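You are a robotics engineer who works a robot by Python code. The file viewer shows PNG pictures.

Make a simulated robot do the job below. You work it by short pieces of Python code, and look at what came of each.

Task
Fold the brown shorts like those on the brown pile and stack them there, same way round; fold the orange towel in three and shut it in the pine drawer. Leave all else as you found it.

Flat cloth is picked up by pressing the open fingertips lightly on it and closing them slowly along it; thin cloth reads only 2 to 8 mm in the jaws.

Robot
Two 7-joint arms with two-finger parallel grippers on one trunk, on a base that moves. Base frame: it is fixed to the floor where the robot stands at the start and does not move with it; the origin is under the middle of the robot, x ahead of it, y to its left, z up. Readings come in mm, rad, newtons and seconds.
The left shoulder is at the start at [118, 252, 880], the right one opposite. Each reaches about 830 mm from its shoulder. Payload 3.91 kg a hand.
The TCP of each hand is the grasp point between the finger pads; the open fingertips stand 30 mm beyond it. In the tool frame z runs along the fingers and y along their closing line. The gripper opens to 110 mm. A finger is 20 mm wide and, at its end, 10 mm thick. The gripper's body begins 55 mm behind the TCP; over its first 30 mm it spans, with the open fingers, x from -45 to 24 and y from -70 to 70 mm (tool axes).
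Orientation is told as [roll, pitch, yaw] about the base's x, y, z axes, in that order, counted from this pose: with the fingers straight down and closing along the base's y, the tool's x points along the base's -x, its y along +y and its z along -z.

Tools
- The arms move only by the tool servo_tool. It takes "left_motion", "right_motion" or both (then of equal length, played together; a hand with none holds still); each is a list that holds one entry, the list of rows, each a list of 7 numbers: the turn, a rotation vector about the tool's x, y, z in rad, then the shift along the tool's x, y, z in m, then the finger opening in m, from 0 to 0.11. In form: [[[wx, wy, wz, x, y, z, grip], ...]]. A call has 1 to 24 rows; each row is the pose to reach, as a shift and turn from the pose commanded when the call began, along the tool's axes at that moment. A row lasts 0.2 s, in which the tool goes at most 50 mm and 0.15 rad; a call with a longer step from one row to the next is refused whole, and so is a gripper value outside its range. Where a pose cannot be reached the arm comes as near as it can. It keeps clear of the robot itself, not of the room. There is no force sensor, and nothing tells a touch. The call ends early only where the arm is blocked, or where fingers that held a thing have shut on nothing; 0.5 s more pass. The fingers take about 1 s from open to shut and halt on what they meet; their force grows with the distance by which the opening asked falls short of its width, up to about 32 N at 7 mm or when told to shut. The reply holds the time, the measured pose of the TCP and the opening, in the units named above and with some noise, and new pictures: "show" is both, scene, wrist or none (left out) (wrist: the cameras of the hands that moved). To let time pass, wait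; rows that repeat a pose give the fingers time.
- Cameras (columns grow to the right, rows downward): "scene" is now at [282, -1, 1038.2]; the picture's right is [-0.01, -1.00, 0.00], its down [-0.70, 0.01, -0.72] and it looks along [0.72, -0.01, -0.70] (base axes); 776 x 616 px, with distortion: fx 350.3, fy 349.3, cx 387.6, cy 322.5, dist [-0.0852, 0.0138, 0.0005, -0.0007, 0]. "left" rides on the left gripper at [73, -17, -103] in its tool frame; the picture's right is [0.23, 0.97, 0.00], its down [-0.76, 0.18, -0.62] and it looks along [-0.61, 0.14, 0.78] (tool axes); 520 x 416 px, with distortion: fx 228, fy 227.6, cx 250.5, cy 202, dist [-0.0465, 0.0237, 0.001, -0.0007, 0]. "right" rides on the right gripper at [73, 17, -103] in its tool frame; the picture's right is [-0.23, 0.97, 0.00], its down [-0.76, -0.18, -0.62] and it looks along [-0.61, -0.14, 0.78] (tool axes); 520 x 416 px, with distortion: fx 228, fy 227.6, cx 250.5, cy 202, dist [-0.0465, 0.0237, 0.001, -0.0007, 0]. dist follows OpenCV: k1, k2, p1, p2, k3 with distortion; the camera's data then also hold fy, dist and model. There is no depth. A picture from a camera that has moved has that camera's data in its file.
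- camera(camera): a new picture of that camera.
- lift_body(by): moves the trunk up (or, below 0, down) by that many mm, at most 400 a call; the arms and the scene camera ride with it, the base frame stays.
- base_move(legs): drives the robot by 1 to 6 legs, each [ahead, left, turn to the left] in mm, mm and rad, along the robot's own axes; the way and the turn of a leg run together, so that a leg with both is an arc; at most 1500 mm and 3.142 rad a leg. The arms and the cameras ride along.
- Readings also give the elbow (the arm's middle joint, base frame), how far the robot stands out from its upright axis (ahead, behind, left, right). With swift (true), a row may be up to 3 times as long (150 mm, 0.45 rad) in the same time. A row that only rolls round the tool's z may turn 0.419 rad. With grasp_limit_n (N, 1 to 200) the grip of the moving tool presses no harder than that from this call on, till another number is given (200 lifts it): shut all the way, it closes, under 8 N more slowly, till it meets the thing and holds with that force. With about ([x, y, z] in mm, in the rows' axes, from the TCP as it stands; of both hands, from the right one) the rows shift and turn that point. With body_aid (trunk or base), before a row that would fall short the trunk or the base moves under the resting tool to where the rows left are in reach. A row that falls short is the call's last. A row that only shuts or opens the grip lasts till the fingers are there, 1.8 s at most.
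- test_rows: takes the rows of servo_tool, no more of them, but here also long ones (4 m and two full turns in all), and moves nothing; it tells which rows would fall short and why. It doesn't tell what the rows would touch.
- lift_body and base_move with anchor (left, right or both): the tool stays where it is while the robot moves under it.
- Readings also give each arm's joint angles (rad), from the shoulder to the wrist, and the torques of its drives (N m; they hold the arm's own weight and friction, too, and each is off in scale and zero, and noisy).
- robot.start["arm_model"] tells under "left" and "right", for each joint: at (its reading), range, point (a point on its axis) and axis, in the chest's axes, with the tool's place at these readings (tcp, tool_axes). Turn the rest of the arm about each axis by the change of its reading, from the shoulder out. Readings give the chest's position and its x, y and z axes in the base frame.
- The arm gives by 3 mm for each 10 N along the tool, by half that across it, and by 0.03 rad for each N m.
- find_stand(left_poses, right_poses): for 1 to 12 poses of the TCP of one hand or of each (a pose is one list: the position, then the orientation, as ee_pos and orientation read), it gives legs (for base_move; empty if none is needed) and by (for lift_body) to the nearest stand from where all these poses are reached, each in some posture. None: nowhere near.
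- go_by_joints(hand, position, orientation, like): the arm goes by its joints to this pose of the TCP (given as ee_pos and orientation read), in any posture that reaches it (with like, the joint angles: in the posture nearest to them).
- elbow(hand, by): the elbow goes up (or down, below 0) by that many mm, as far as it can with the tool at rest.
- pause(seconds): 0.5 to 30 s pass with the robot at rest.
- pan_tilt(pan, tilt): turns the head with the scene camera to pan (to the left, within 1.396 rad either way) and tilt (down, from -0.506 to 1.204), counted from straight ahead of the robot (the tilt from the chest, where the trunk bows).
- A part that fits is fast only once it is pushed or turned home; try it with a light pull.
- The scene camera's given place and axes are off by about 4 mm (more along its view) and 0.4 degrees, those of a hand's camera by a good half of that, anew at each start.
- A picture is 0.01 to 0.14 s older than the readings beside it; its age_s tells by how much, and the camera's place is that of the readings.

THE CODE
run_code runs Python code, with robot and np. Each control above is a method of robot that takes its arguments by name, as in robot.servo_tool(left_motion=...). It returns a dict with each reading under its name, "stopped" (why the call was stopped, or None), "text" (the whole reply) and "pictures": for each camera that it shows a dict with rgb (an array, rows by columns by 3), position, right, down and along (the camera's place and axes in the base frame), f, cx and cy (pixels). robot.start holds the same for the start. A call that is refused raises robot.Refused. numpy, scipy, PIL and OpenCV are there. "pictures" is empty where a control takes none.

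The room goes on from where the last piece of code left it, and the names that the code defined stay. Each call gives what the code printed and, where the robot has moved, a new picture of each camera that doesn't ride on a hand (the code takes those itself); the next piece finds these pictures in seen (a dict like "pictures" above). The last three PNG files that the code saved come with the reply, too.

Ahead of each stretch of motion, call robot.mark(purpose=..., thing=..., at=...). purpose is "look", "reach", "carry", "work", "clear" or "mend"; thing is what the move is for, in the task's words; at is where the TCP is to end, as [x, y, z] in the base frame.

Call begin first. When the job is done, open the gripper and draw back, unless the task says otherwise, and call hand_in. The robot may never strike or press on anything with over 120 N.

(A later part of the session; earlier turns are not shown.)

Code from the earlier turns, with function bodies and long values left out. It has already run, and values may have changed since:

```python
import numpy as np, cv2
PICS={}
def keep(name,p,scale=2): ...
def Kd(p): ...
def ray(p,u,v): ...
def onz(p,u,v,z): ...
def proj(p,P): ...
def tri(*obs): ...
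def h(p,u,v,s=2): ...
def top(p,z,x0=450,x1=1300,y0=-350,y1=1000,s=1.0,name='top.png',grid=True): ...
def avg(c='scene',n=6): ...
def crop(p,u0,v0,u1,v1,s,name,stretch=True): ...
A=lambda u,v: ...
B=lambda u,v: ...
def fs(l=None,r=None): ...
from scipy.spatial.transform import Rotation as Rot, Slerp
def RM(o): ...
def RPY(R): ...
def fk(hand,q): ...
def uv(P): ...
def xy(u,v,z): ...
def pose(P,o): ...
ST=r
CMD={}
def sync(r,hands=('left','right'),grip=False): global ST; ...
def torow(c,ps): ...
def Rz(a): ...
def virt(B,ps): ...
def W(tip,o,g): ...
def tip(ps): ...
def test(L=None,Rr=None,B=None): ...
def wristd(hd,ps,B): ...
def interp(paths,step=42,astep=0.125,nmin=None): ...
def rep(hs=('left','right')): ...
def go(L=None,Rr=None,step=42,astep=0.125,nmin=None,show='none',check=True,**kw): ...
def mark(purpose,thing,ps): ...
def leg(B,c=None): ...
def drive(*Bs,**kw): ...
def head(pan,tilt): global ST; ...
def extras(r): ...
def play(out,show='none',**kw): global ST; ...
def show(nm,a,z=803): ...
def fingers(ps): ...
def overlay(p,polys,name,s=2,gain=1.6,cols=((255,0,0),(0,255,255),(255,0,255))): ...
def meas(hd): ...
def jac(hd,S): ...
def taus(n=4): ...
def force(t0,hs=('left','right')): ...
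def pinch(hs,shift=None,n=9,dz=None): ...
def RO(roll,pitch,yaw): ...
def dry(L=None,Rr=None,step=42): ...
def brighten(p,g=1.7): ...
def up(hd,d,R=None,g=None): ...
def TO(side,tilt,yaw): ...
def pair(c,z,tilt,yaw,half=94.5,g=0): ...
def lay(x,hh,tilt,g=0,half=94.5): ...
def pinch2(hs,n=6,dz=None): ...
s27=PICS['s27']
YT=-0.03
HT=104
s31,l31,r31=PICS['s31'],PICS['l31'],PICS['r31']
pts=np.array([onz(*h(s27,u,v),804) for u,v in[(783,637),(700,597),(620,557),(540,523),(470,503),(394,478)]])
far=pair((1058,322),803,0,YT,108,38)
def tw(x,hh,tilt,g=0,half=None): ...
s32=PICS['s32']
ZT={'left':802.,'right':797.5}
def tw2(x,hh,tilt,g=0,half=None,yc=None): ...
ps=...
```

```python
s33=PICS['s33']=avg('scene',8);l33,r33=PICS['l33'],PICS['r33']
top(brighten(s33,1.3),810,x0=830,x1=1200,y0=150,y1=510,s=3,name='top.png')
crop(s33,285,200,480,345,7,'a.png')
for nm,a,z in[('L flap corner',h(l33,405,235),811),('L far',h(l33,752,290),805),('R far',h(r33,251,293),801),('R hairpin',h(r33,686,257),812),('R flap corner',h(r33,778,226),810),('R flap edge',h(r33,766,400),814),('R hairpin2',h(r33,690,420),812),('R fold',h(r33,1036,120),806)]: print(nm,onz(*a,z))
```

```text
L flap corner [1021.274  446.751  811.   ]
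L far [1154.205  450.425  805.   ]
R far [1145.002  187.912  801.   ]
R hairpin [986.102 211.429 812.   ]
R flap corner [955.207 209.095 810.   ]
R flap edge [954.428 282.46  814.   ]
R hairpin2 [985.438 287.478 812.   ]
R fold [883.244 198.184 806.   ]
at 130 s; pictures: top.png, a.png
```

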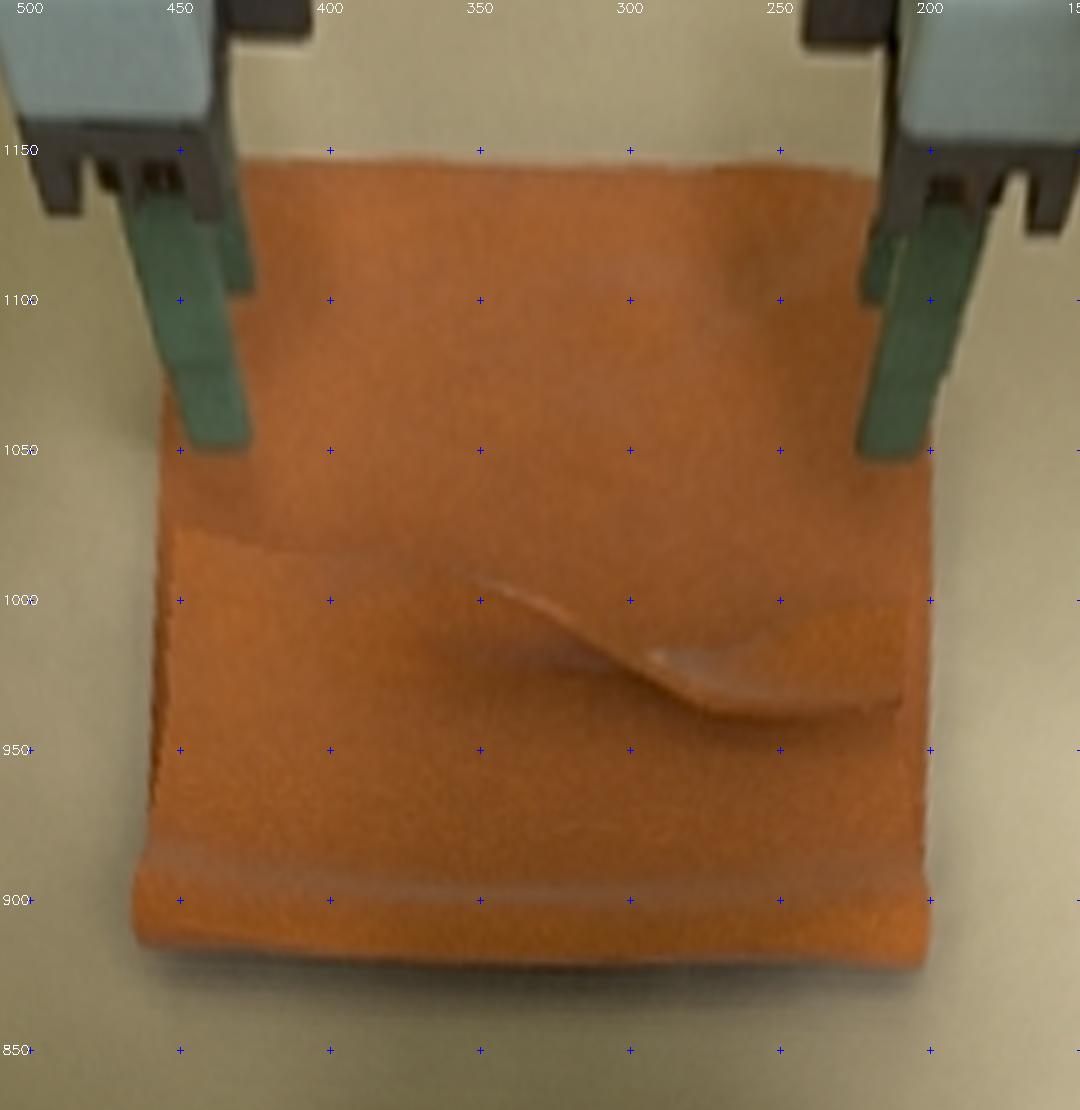

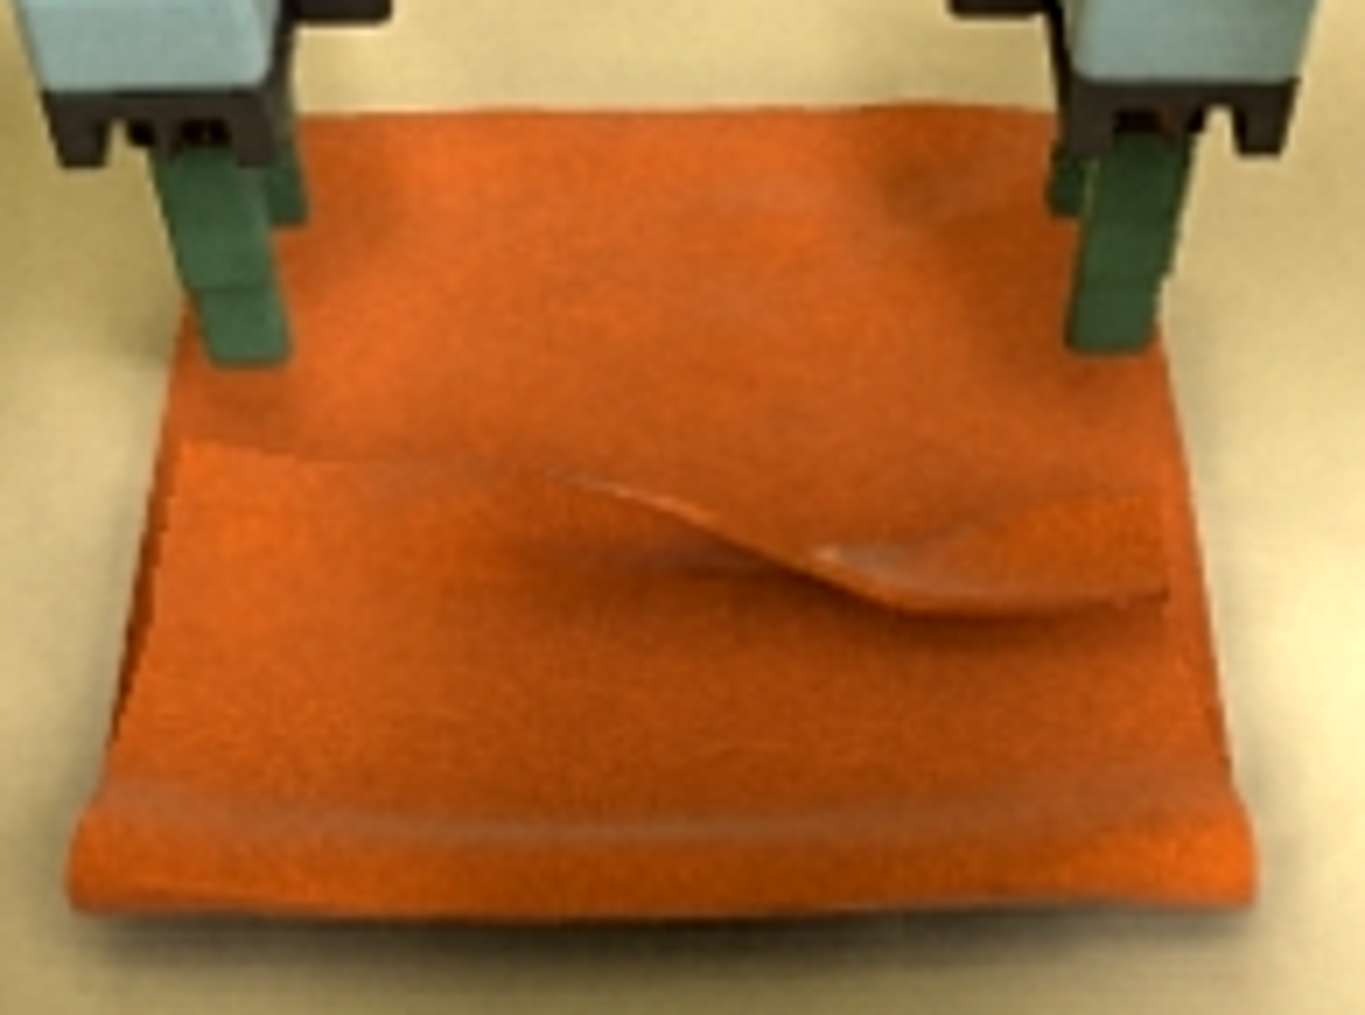

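```python
def TOL(side,tilt,lean,yaw=YT):
    "as TO, with the fingers also leaned inward by lean"
    return Rz(yaw)@Rot.from_euler('x',-side*lean).as_matrix()@Rot.from_euler('y',-tilt).as_matrix()@RM([0,0,-side*np.pi/2])
oP=TOL(1,-0.04,0);oQ=TOL(-1,0,0.25)
print((oP[:,1]*35).round(1),oQ[:,2])
L=[W([1015,436,832],oP,70),W([1000,436,818],oP,70),W([1000,436,805.5],oP,70)]
Rr=[W([1000,260,848],TOL(-1,0,0.15),10),W([955,310,838],oQ,0),W([953,318,812],oQ,0)]
mark('mend','orange towel',Rr[-1])
r=go(L,Rr,step=[22,20,9])
keep('r34',avg('right',2));keep('l34',avg('left',2))
```

```text
[35.  -1.  -1.4] [ 0.007  0.247 -0.969]
t 132.9 left tip [1000.3  435.1  808.3] err [ 0.2 -1.   2.8] rpy [-0.038  0.002 -1.6  ] grip 69.6 elbow [805.1, 662.0, 1072.9] q [1.96, 0.351, -1.646, 1.248, 1.534, -1.454, -0.667] tau [19.12, -0.47, 6.16, -1.07, -0.07, -0.17, -0.03]
t 132.9 right tip [951.9 316.9 812.4] err [-1.1 -1.   0.4] rpy [ 0.002 -0.246  1.538] grip 0.0 elbow [789.9, 6.9, 1087.0] q [2.012, 0.283, -1.745, 1.415, 1.655, -1.152, -0.464] tau [18.78, -0.16, 8.25, -0.36, -0.07, 0.16, -0.06]
at 133 s; pictures: scene, r34.png, l34.png
```

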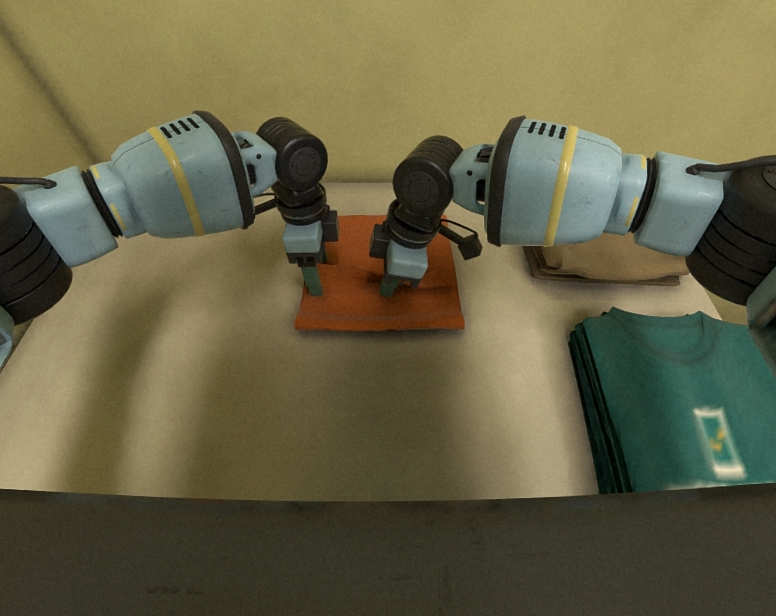

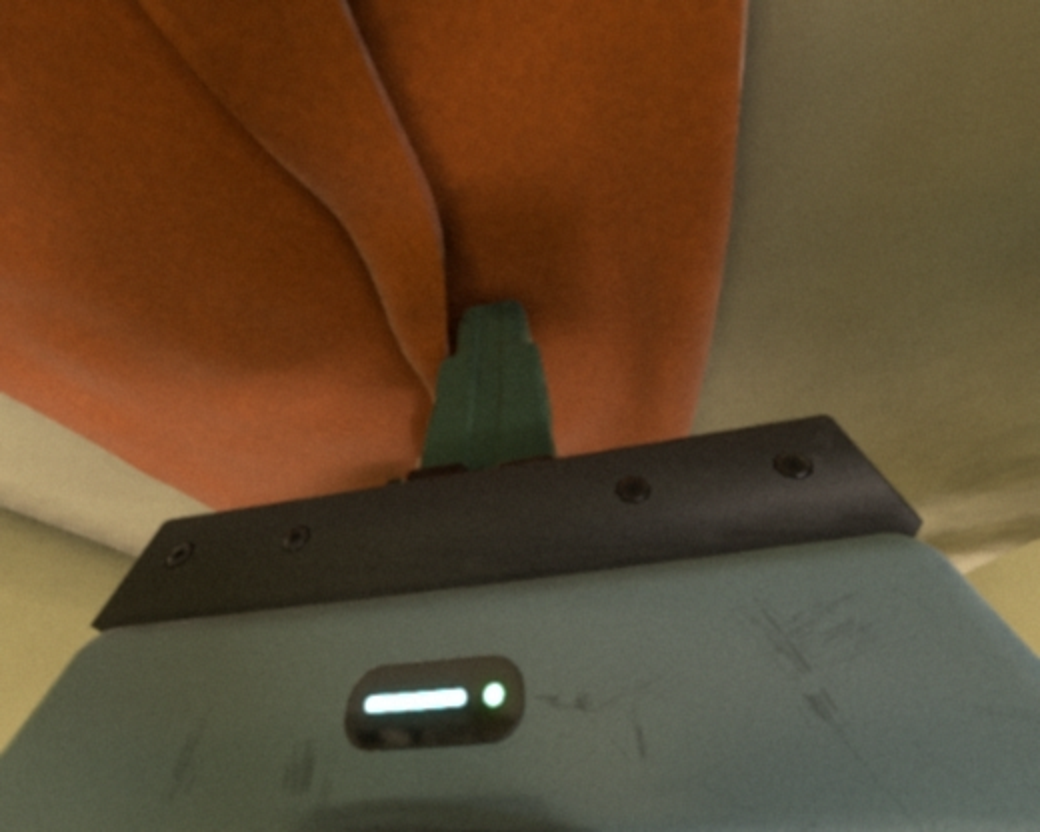

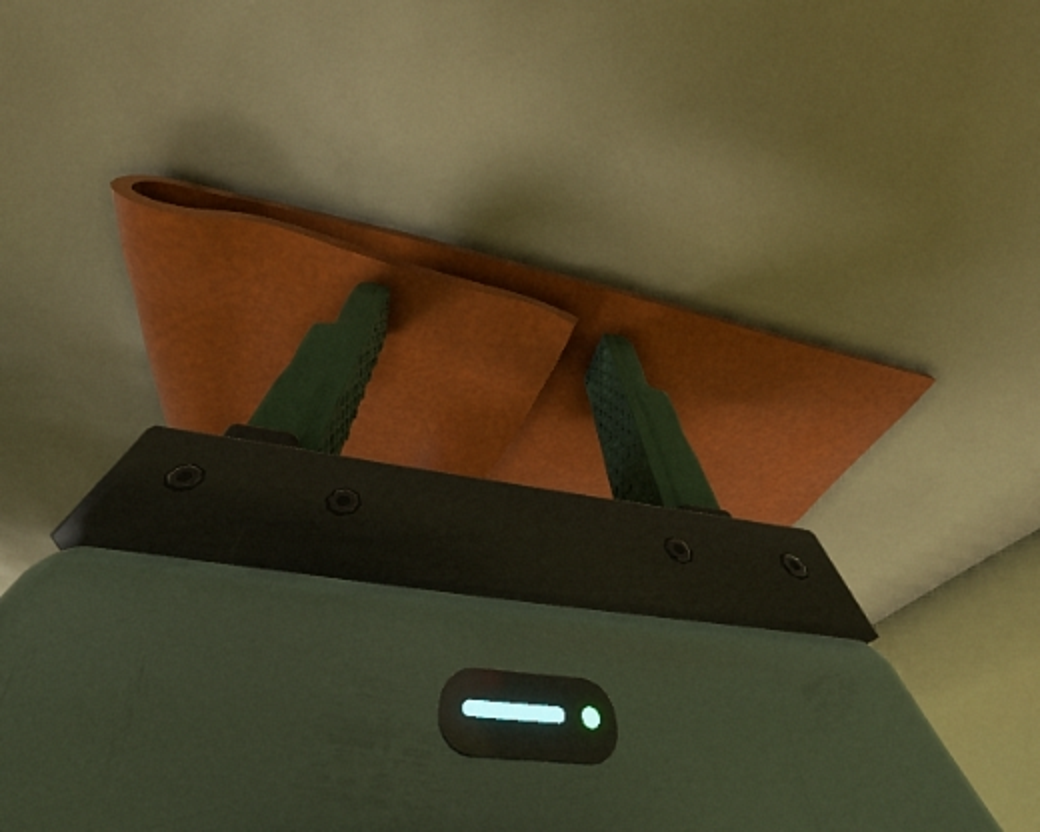

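```python
Rr=[W([972,308,811.5],oQ,0),W([988,270,811.5],oQ,0),W([996,225,811.5],oQ,0),W([1000,185,813],oQ,0),W([998,190,840],TOL(-1,0,0.12),30)]
mark('mend','orange towel',Rr[-2])
r=go(None,Rr,step=[8,12,13,14,16])
s35=PICS['s35']=avg('scene',4);crop(s35,285,200,480,345,7,'a.png');keep('r35',avg('right',2))
```

```text
t 136.8 right tip [997.2 188.9 839.8] err [-0.8 -1.1 -0.2] rpy [ 0.    -0.12   1.539] grip 30.3 elbow [773.9, -44.9, 1111.9] q [2.093, 0.447, -1.77, 1.335, 1.71, -1.297, -0.709] tau [19.4, -0.33, 7.86, -1.09, -0.13, 0.11, -0.08]
at 137 s; pictures: scene, a.png, r35.png
```

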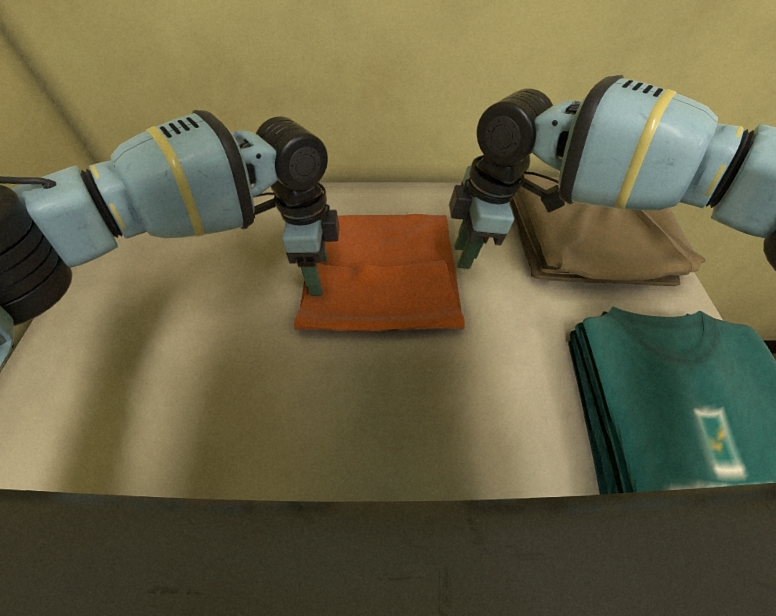

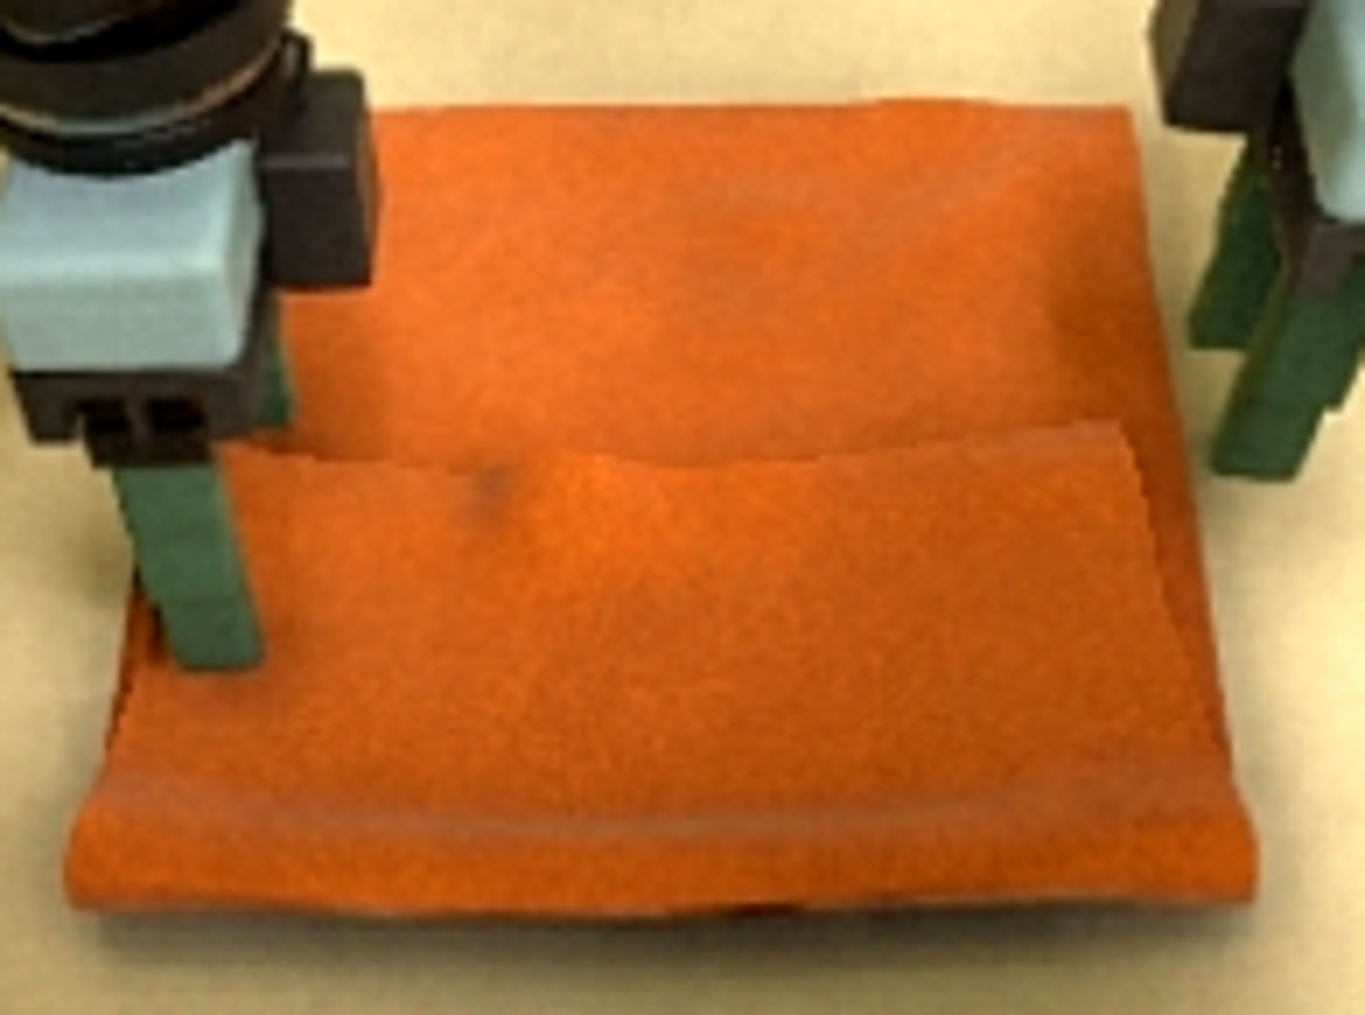

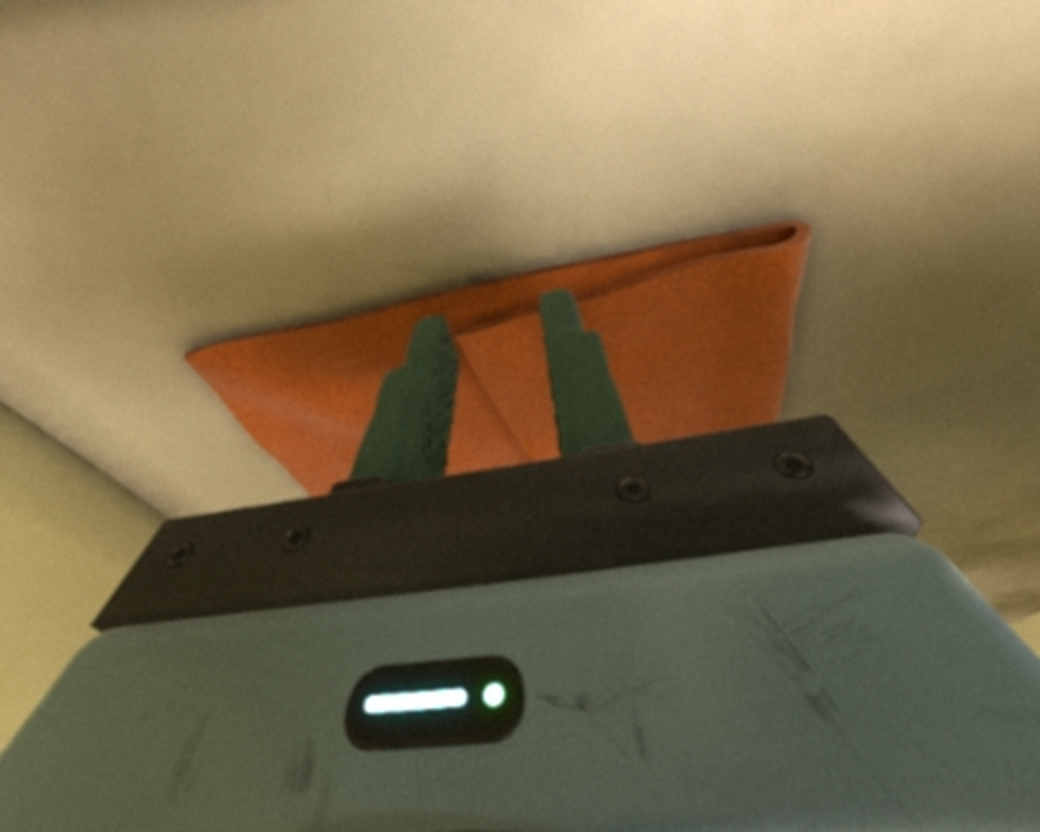

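```python
oP2=TOL(-1,-0.04,0)
Rr=[W([1000,222,825],oP2,70),W([1000,228,815],oP2,70),W([1000,228,801],oP2,70)]
mark('reach','orange towel',Rr[-1])
r=go(None,Rr,step=[12,6,6])
e=ST['right_ee_pos'][2]-CMD['right'][0][2]
dzr=float(np.clip(e-2.2,-3,3));print(dzr)
L=[up('left',[-15,0.4,0.3],g=70),up('left',[-100,3,-0.3],g=88)];Rr=[up('right',[-15,0.4,dzr],g=70),up('right',[-100,3,dzr],g=88)]
mark('work','orange towel',L[-1])
r=go(L,Rr,step=[8,17])
s36=PICS['s36']=avg('scene',4);keep('s36',s36);keep('l36',avg('left',2));keep('r36',avg('right',2))
```

```text
t 138.6 right tip [999.4 227.4 802.9] err [-0.8 -0.8  1.9] rpy [ 0.035 -0.005  1.539] grip 69.9 elbow [791.9, 16.0, 1091.9] q [2.037, 0.253, -1.803, 1.162, 1.665, -1.353, -0.674] tau [16.74, -1.11, 5.95, -1.32, -0.17, 0.05, -0.1]
-0.27600319982941546
t 140.5 left tip [901.1 437.3 807.4] err [ 0.8 -1.6  2.2] rpy [-0.029 -0.004 -1.601] grip 87.7 elbow [787.0, 716.9, 1078.0] q [1.97, 0.525, -1.693, 1.738, 1.484, -1.422, -0.344] tau [14.98, 0.55, 5.96, 0.21, 0.39, -0.33, 0.04]
t 140.5 right tip [900.7 230.2 803.2] err [ 0.7 -0.9  2.5] rpy [ 0.039 -0.003  1.536] grip 87.3 elbow [778.0, -35.9, 1110.2] q [2.091, 0.415, -1.864, 1.66, 1.6, -1.293, -0.337] tau [14.45, -0.91, 5.57, -0.19, 0.36, -0.33, -0.11]
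at 140 s; pictures: scene, s36.png, l36.png, r36.png
```

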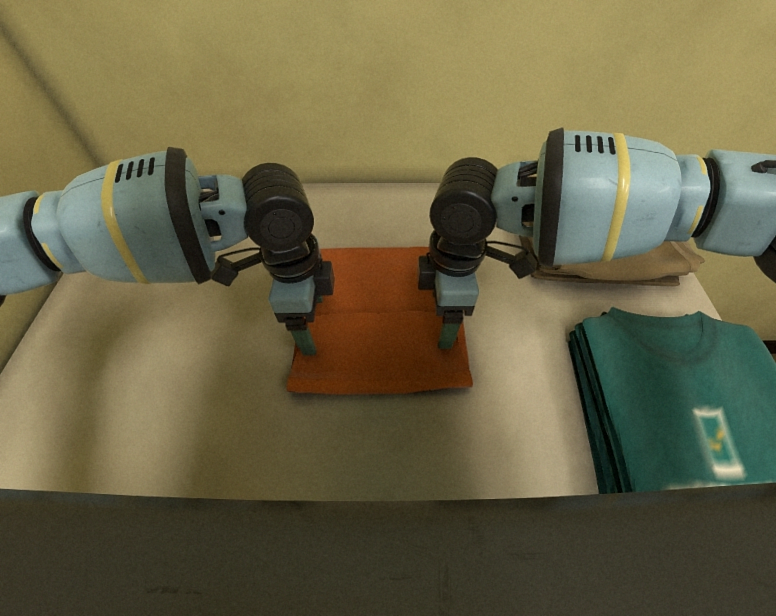

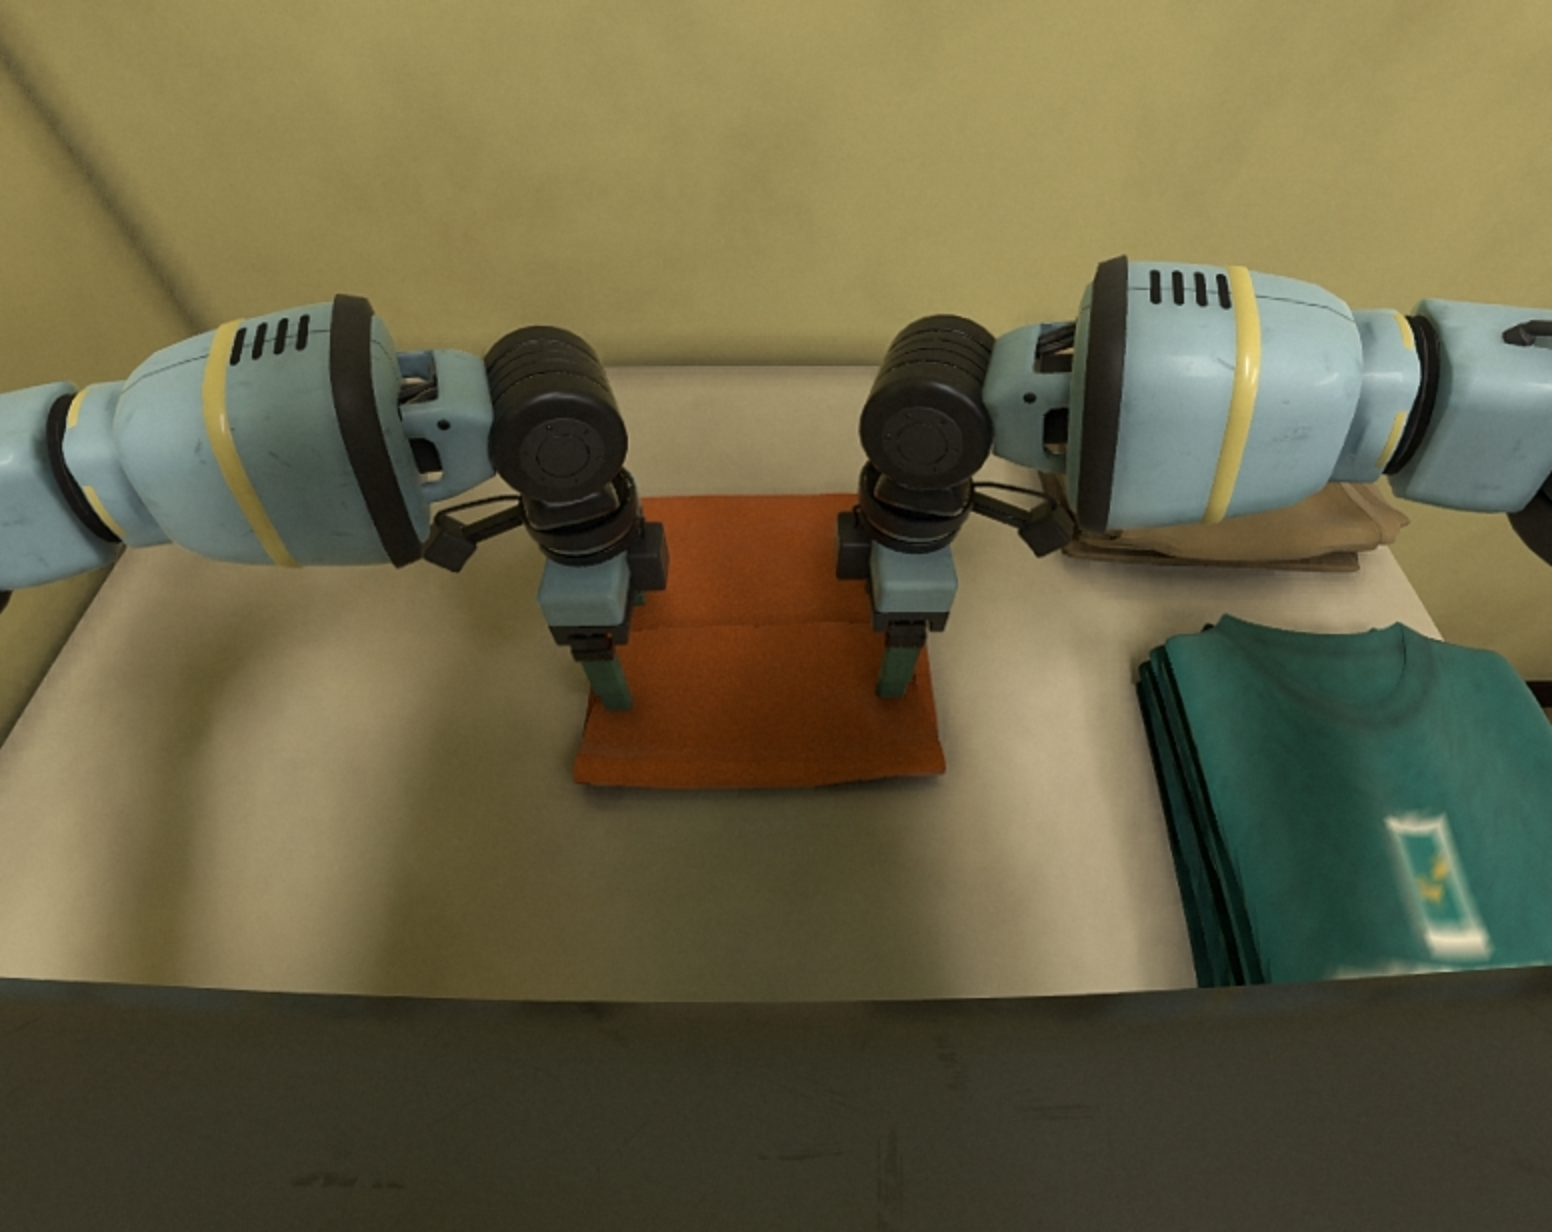

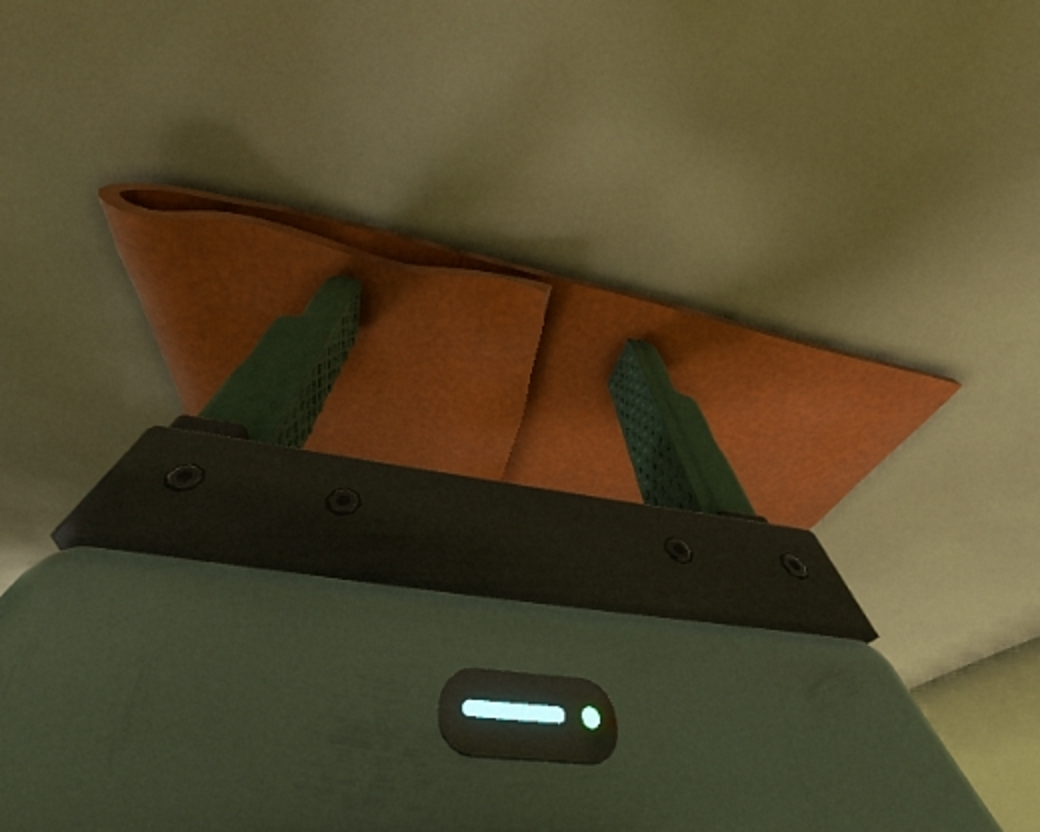

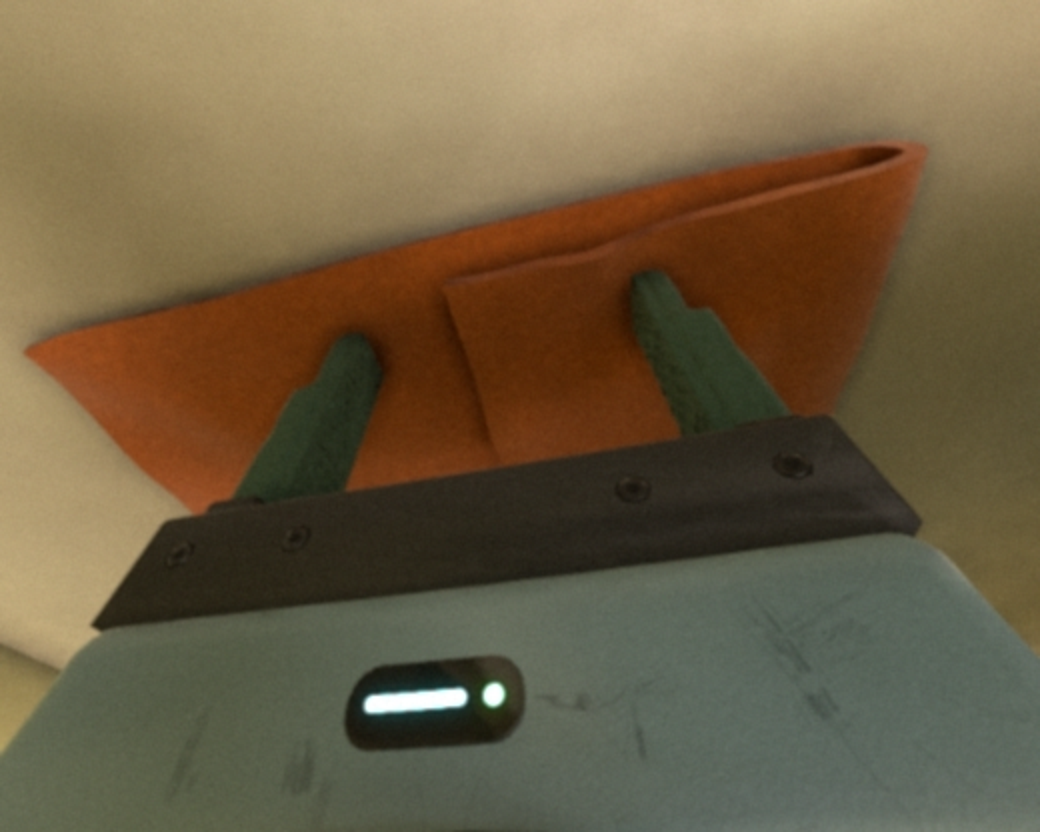

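```python
l36,r36=PICS['l36'],PICS['r36']
for nm,a,z in[('L flap corner',h(l36,550,287),812),('L far',h(l36,962,383),805),('L fold',h(l36,98,193),809),('R far',h(r36,24,351),801),('R flap corner',h(r36,444,287),808),('R fold',h(r36,927,148),805),('s fold L',h(s36,574,778),808),('s fold R',h(s36,945,770),808),('s flap',h(s36,760,624),809),('s far',h(s36,760,495),804)]: print(nm,onz(*a,z))
ps=[tw2(902,30,0,80,105,334),tw2(970,45,0,55,107,328),tw2(1034,30,0,38,108,323)]
mark('reach','orange towel',ps[-1][0])
r=go([p[0] for p in ps],[p[1] for p in ps],step=[14,34,28])
l37,r37=avg('left',2),avg('right',2);keep('l37',l37);keep('r37',r37)
```

```text
L flap corner [911.855 457.827 812.   ]
L far [1068.056  451.774  805.   ]
L fold [780.97  457.791 809.   ]
R far [1056.363  192.019  801.   ]
R flap corner [912.622 207.555 808.   ]
R fold [777.447 206.462 805.   ]
s fold L [788.052 465.671 808.   ]
s fold R [785.245 203.642 808.   ]
s flap [914.54  331.727 809.   ]
s far [1062.603  328.573  804.   ]
t 143.0 left tip [1036.7  429.8  832.3] err [-0.6 -1.3  0.3] rpy [ 0.002  0.003 -1.599] grip 37.7 elbow [811.0, 637.0, 1084.0] q [1.986, 0.276, -1.614, 1.082, 1.525, -1.473, -0.756] tau [21.85, 0.08, 6.57, -1.27, -0.01, -0.28, 0.02]
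t 143.0 right tip [1031.   214.1  827.3] err [ 0.1 -1.  -0.2] rpy [-0.003 -0.003  1.541] grip 38.5 elbow [794.0, 22.9, 1104.1] q [2.063, 0.232, -1.791, 1.051, 1.676, -1.37, -0.766] tau [20.75, -0.01, 6.67, -1.48, -0.24, 0.01, -0.06]
at 143 s; pictures: scene, l37.png, r37.png
```

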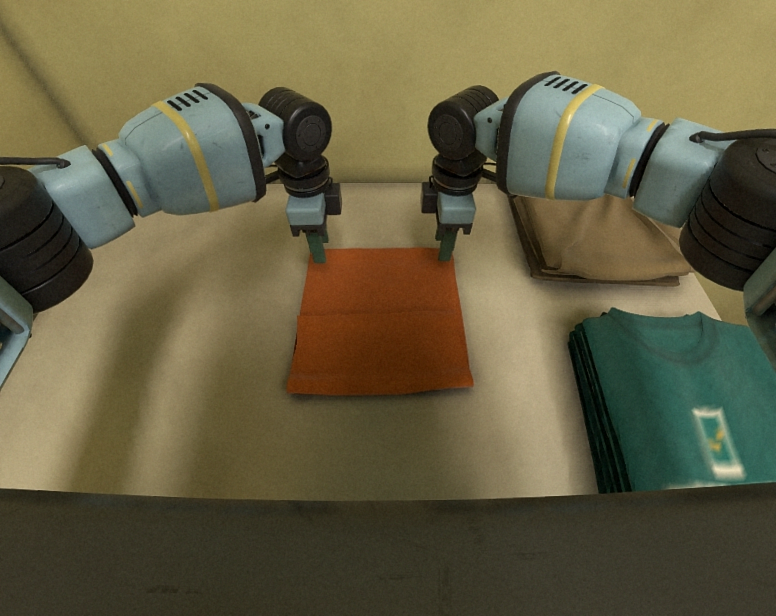

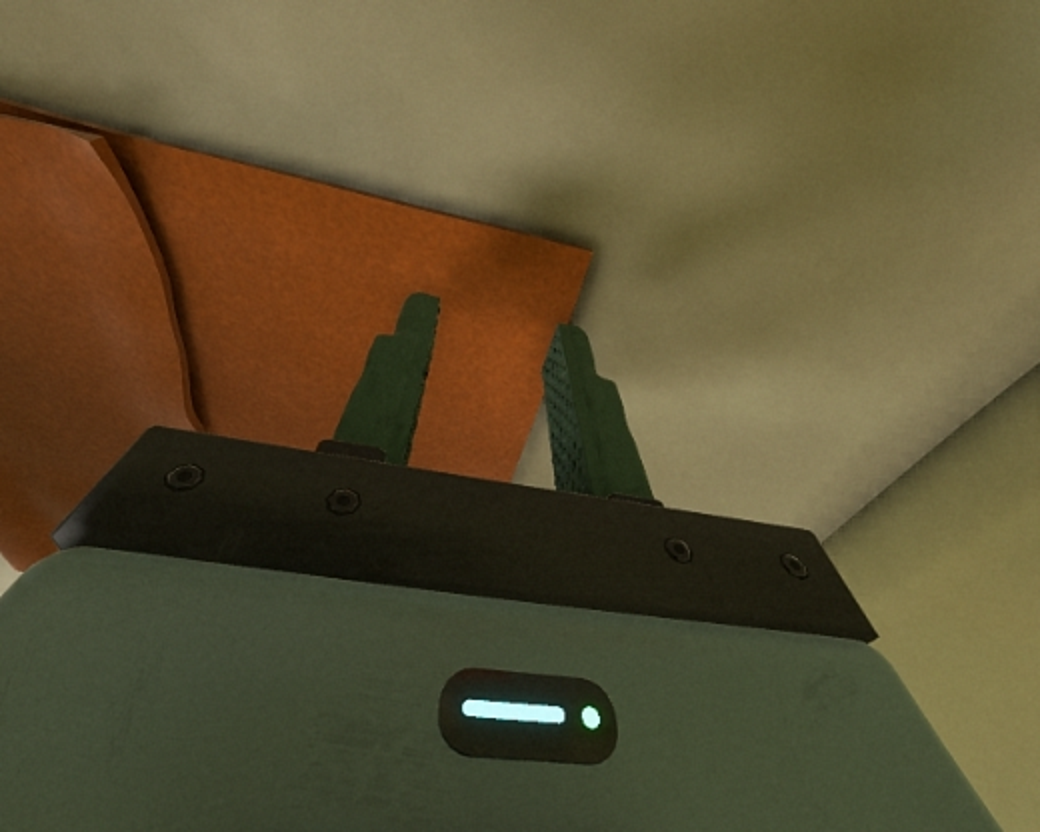

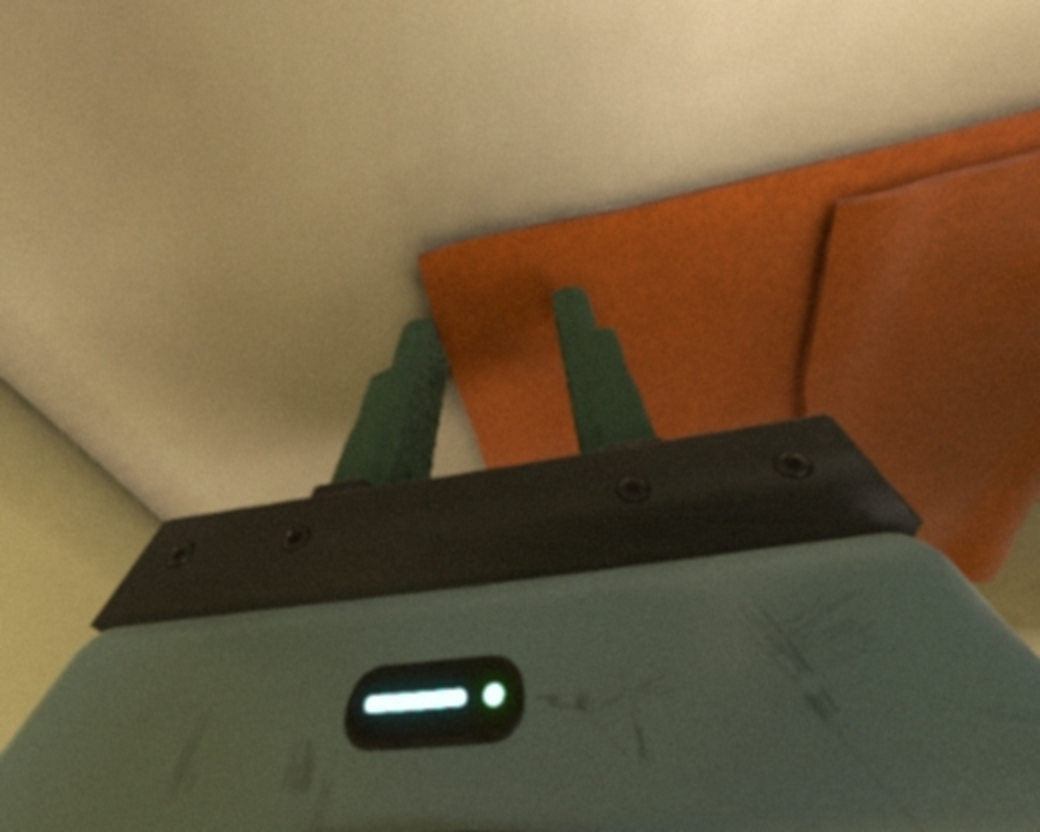

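```python
cl=onz(*h(l37,593,252),805);cr=onz(*h(r37,419,255),801);print(cl,cr)
pl=cl+[-25,-19,0];pr=cr+[-24,20,0]
L=[W([pl[0],pl[1],815],TO(1,0,YT),36),W([pl[0],pl[1],803],TO(1,0,YT),36)]
Rr=[W([pr[0],pr[1],810.5],TO(-1,0,YT),36),W([pr[0],pr[1],798.5],TO(-1,0,YT),36)]
mark('reach','orange towel',L[-1])
r=go(L,Rr,step=[12,6])
def press_fix(target=2.6): return {hd:float(np.clip(ST[hd+'_ee_pos'][2]-CMD[hd][0][2]-target,-2.5,3)) for hd in('left','right')}
dz=press_fix();print(dz)
r=pinch(['left','right'],shift={'left':[-15,0.4,0],'right':[-15,0.4,0]},n=9,dz=dz)
if r['stopped']: r=play({hd:[(CMD[hd][0]+[0,0,-1.5],CMD[hd][1],0)]*2 for hd in('left','right')})
keep('l38',avg('left',2));keep('r38',avg('right',2))
```

```text
[1065.484  453.083  805.   ] [1055.014  190.6    801.   ]
t 144.4 left tip [1040.2  433.2  806.3] err [-0.4 -1.   3.3] rpy [ 0.002  0.003 -1.599] grip 34.8 elbow [811.2, 632.9, 1072.9] q [1.96, 0.262, -1.649, 1.037, 1.527, -1.424, -0.784] tau [18.52, -0.05, 5.44, -1.11, -0.09, -0.08, 0.04]
t 144.4 right tip [1031.   209.6  801.1] err [-0.1 -1.1  2.6] rpy [-0.003 -0.003  1.541] grip 35.5 elbow [792.9, 24.0, 1087.9] q [2.021, 0.232, -1.796, 1.03, 1.649, -1.337, -0.778] tau [18.07, -0.72, 5.48, -0.98, -0.01, -0.01, -0.1]
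{'left': 0.6999999999999544, 'right': 2.2648549702353193e-14}
t 146.7 left tip [1025.8  433.2  806.7] err [ 0.2 -1.3  3. ] rpy [ 0.005  0.    -1.602] grip 4.1 elbow [807.8, 646.9, 1073.0] q [1.958, 0.307, -1.649, 1.143, 1.513, -1.419, -0.724] tau [18.45, -0.5, 5.78, -0.92, 0.24, -0.56, 0.01]
t 146.7 right tip [1017.4  210.2  801.3] err [ 1.3 -0.8  2.8] rpy [-0.003 -0.001  1.539] grip 4.4 elbow [792.0, 13.0, 1094.9] q [2.042, 0.264, -1.829, 1.124, 1.66, -1.314, -0.721] tau [17.35, -0.68, 5.51, -0.95, 0.11, -0.34, -0.13]
at 147 s; pictures: scene, l38.png, r38.png
```

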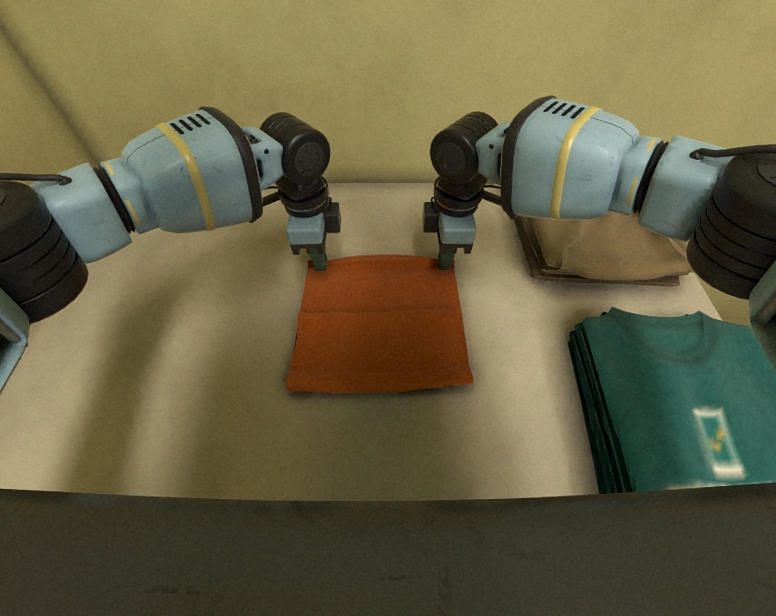

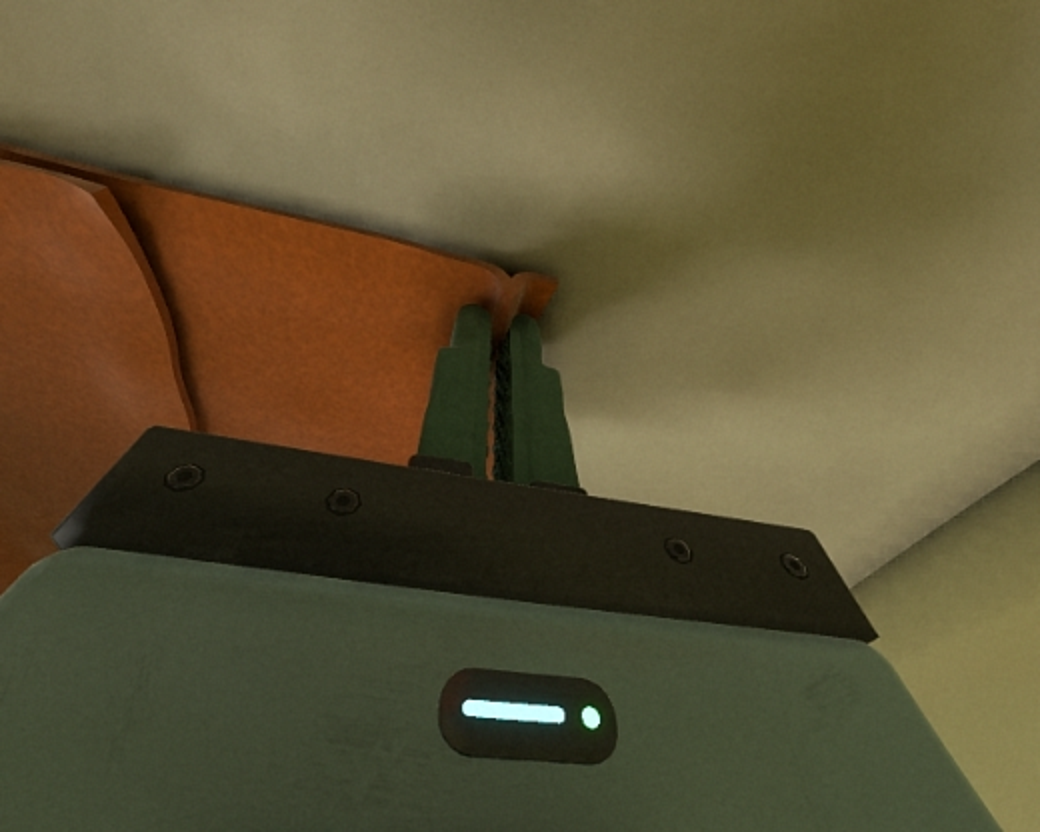

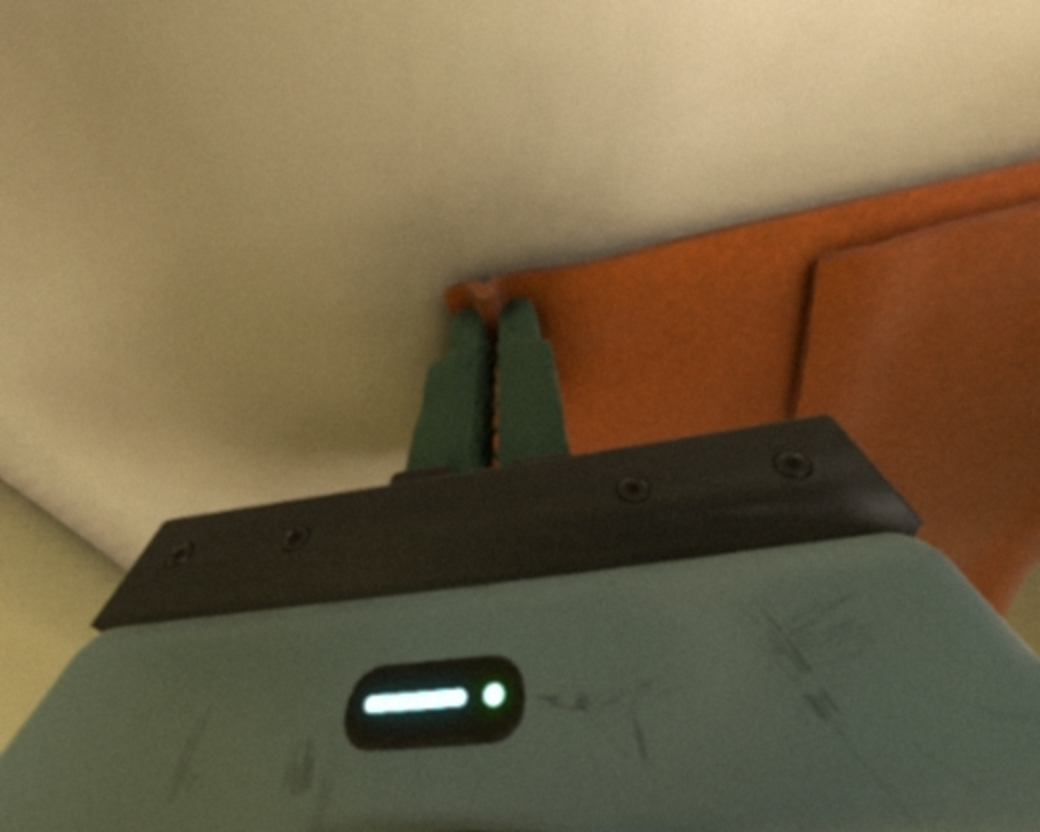

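```python
def tw3(x,hh,tilt,g=0,half=112.): return tw2(x,hh,tilt,g,half,322.5-0.035*(x-1020))
ps=[tw3(1016,22,0.03),tw3(1000,50,0.1),tw3(968,76,0.22),tw3(925,86,0.35),tw3(882,72,0.5),tw3(848,42,0.62)]
mark('work','orange towel',ps[-1][0])
r=go([p[0] for p in ps],[p[1] for p in ps],step=[12,18,22,24,24,18],astep=0.1)
keep('s39',avg('scene',2));keep('l39',avg('left',2));keep('r39',avg('right',2))
```

```text
t 149.9 left tip [850.9 438.6 843.7] err [-0.4 -1.8 -0.3] rpy [ 0.619 -0.004 -1.601] grip 4.1 elbow [778.1, 741.0, 1083.9] q [2.016, 0.6, -1.848, 2.384, 0.709, -1.566, 0.304] tau [14.8, 0.72, 6.74, -0.52, -0.46, -0.5, 0.03]
t 149.9 right tip [844.7 216.  839.4] err [ 0.2 -0.6 -0. ] rpy [-0.616 -0.003  1.537] grip 4.1 elbow [764.9, -63.9, 1131.0] q [2.189, 0.501, -2.028, 2.358, 0.757, -1.447, 0.447] tau [14.15, -0.66, 6.77, 0.12, -0.57, -0.5, -0.14]
at 150 s; pictures: scene, s39.png, l39.png, r39.png
```

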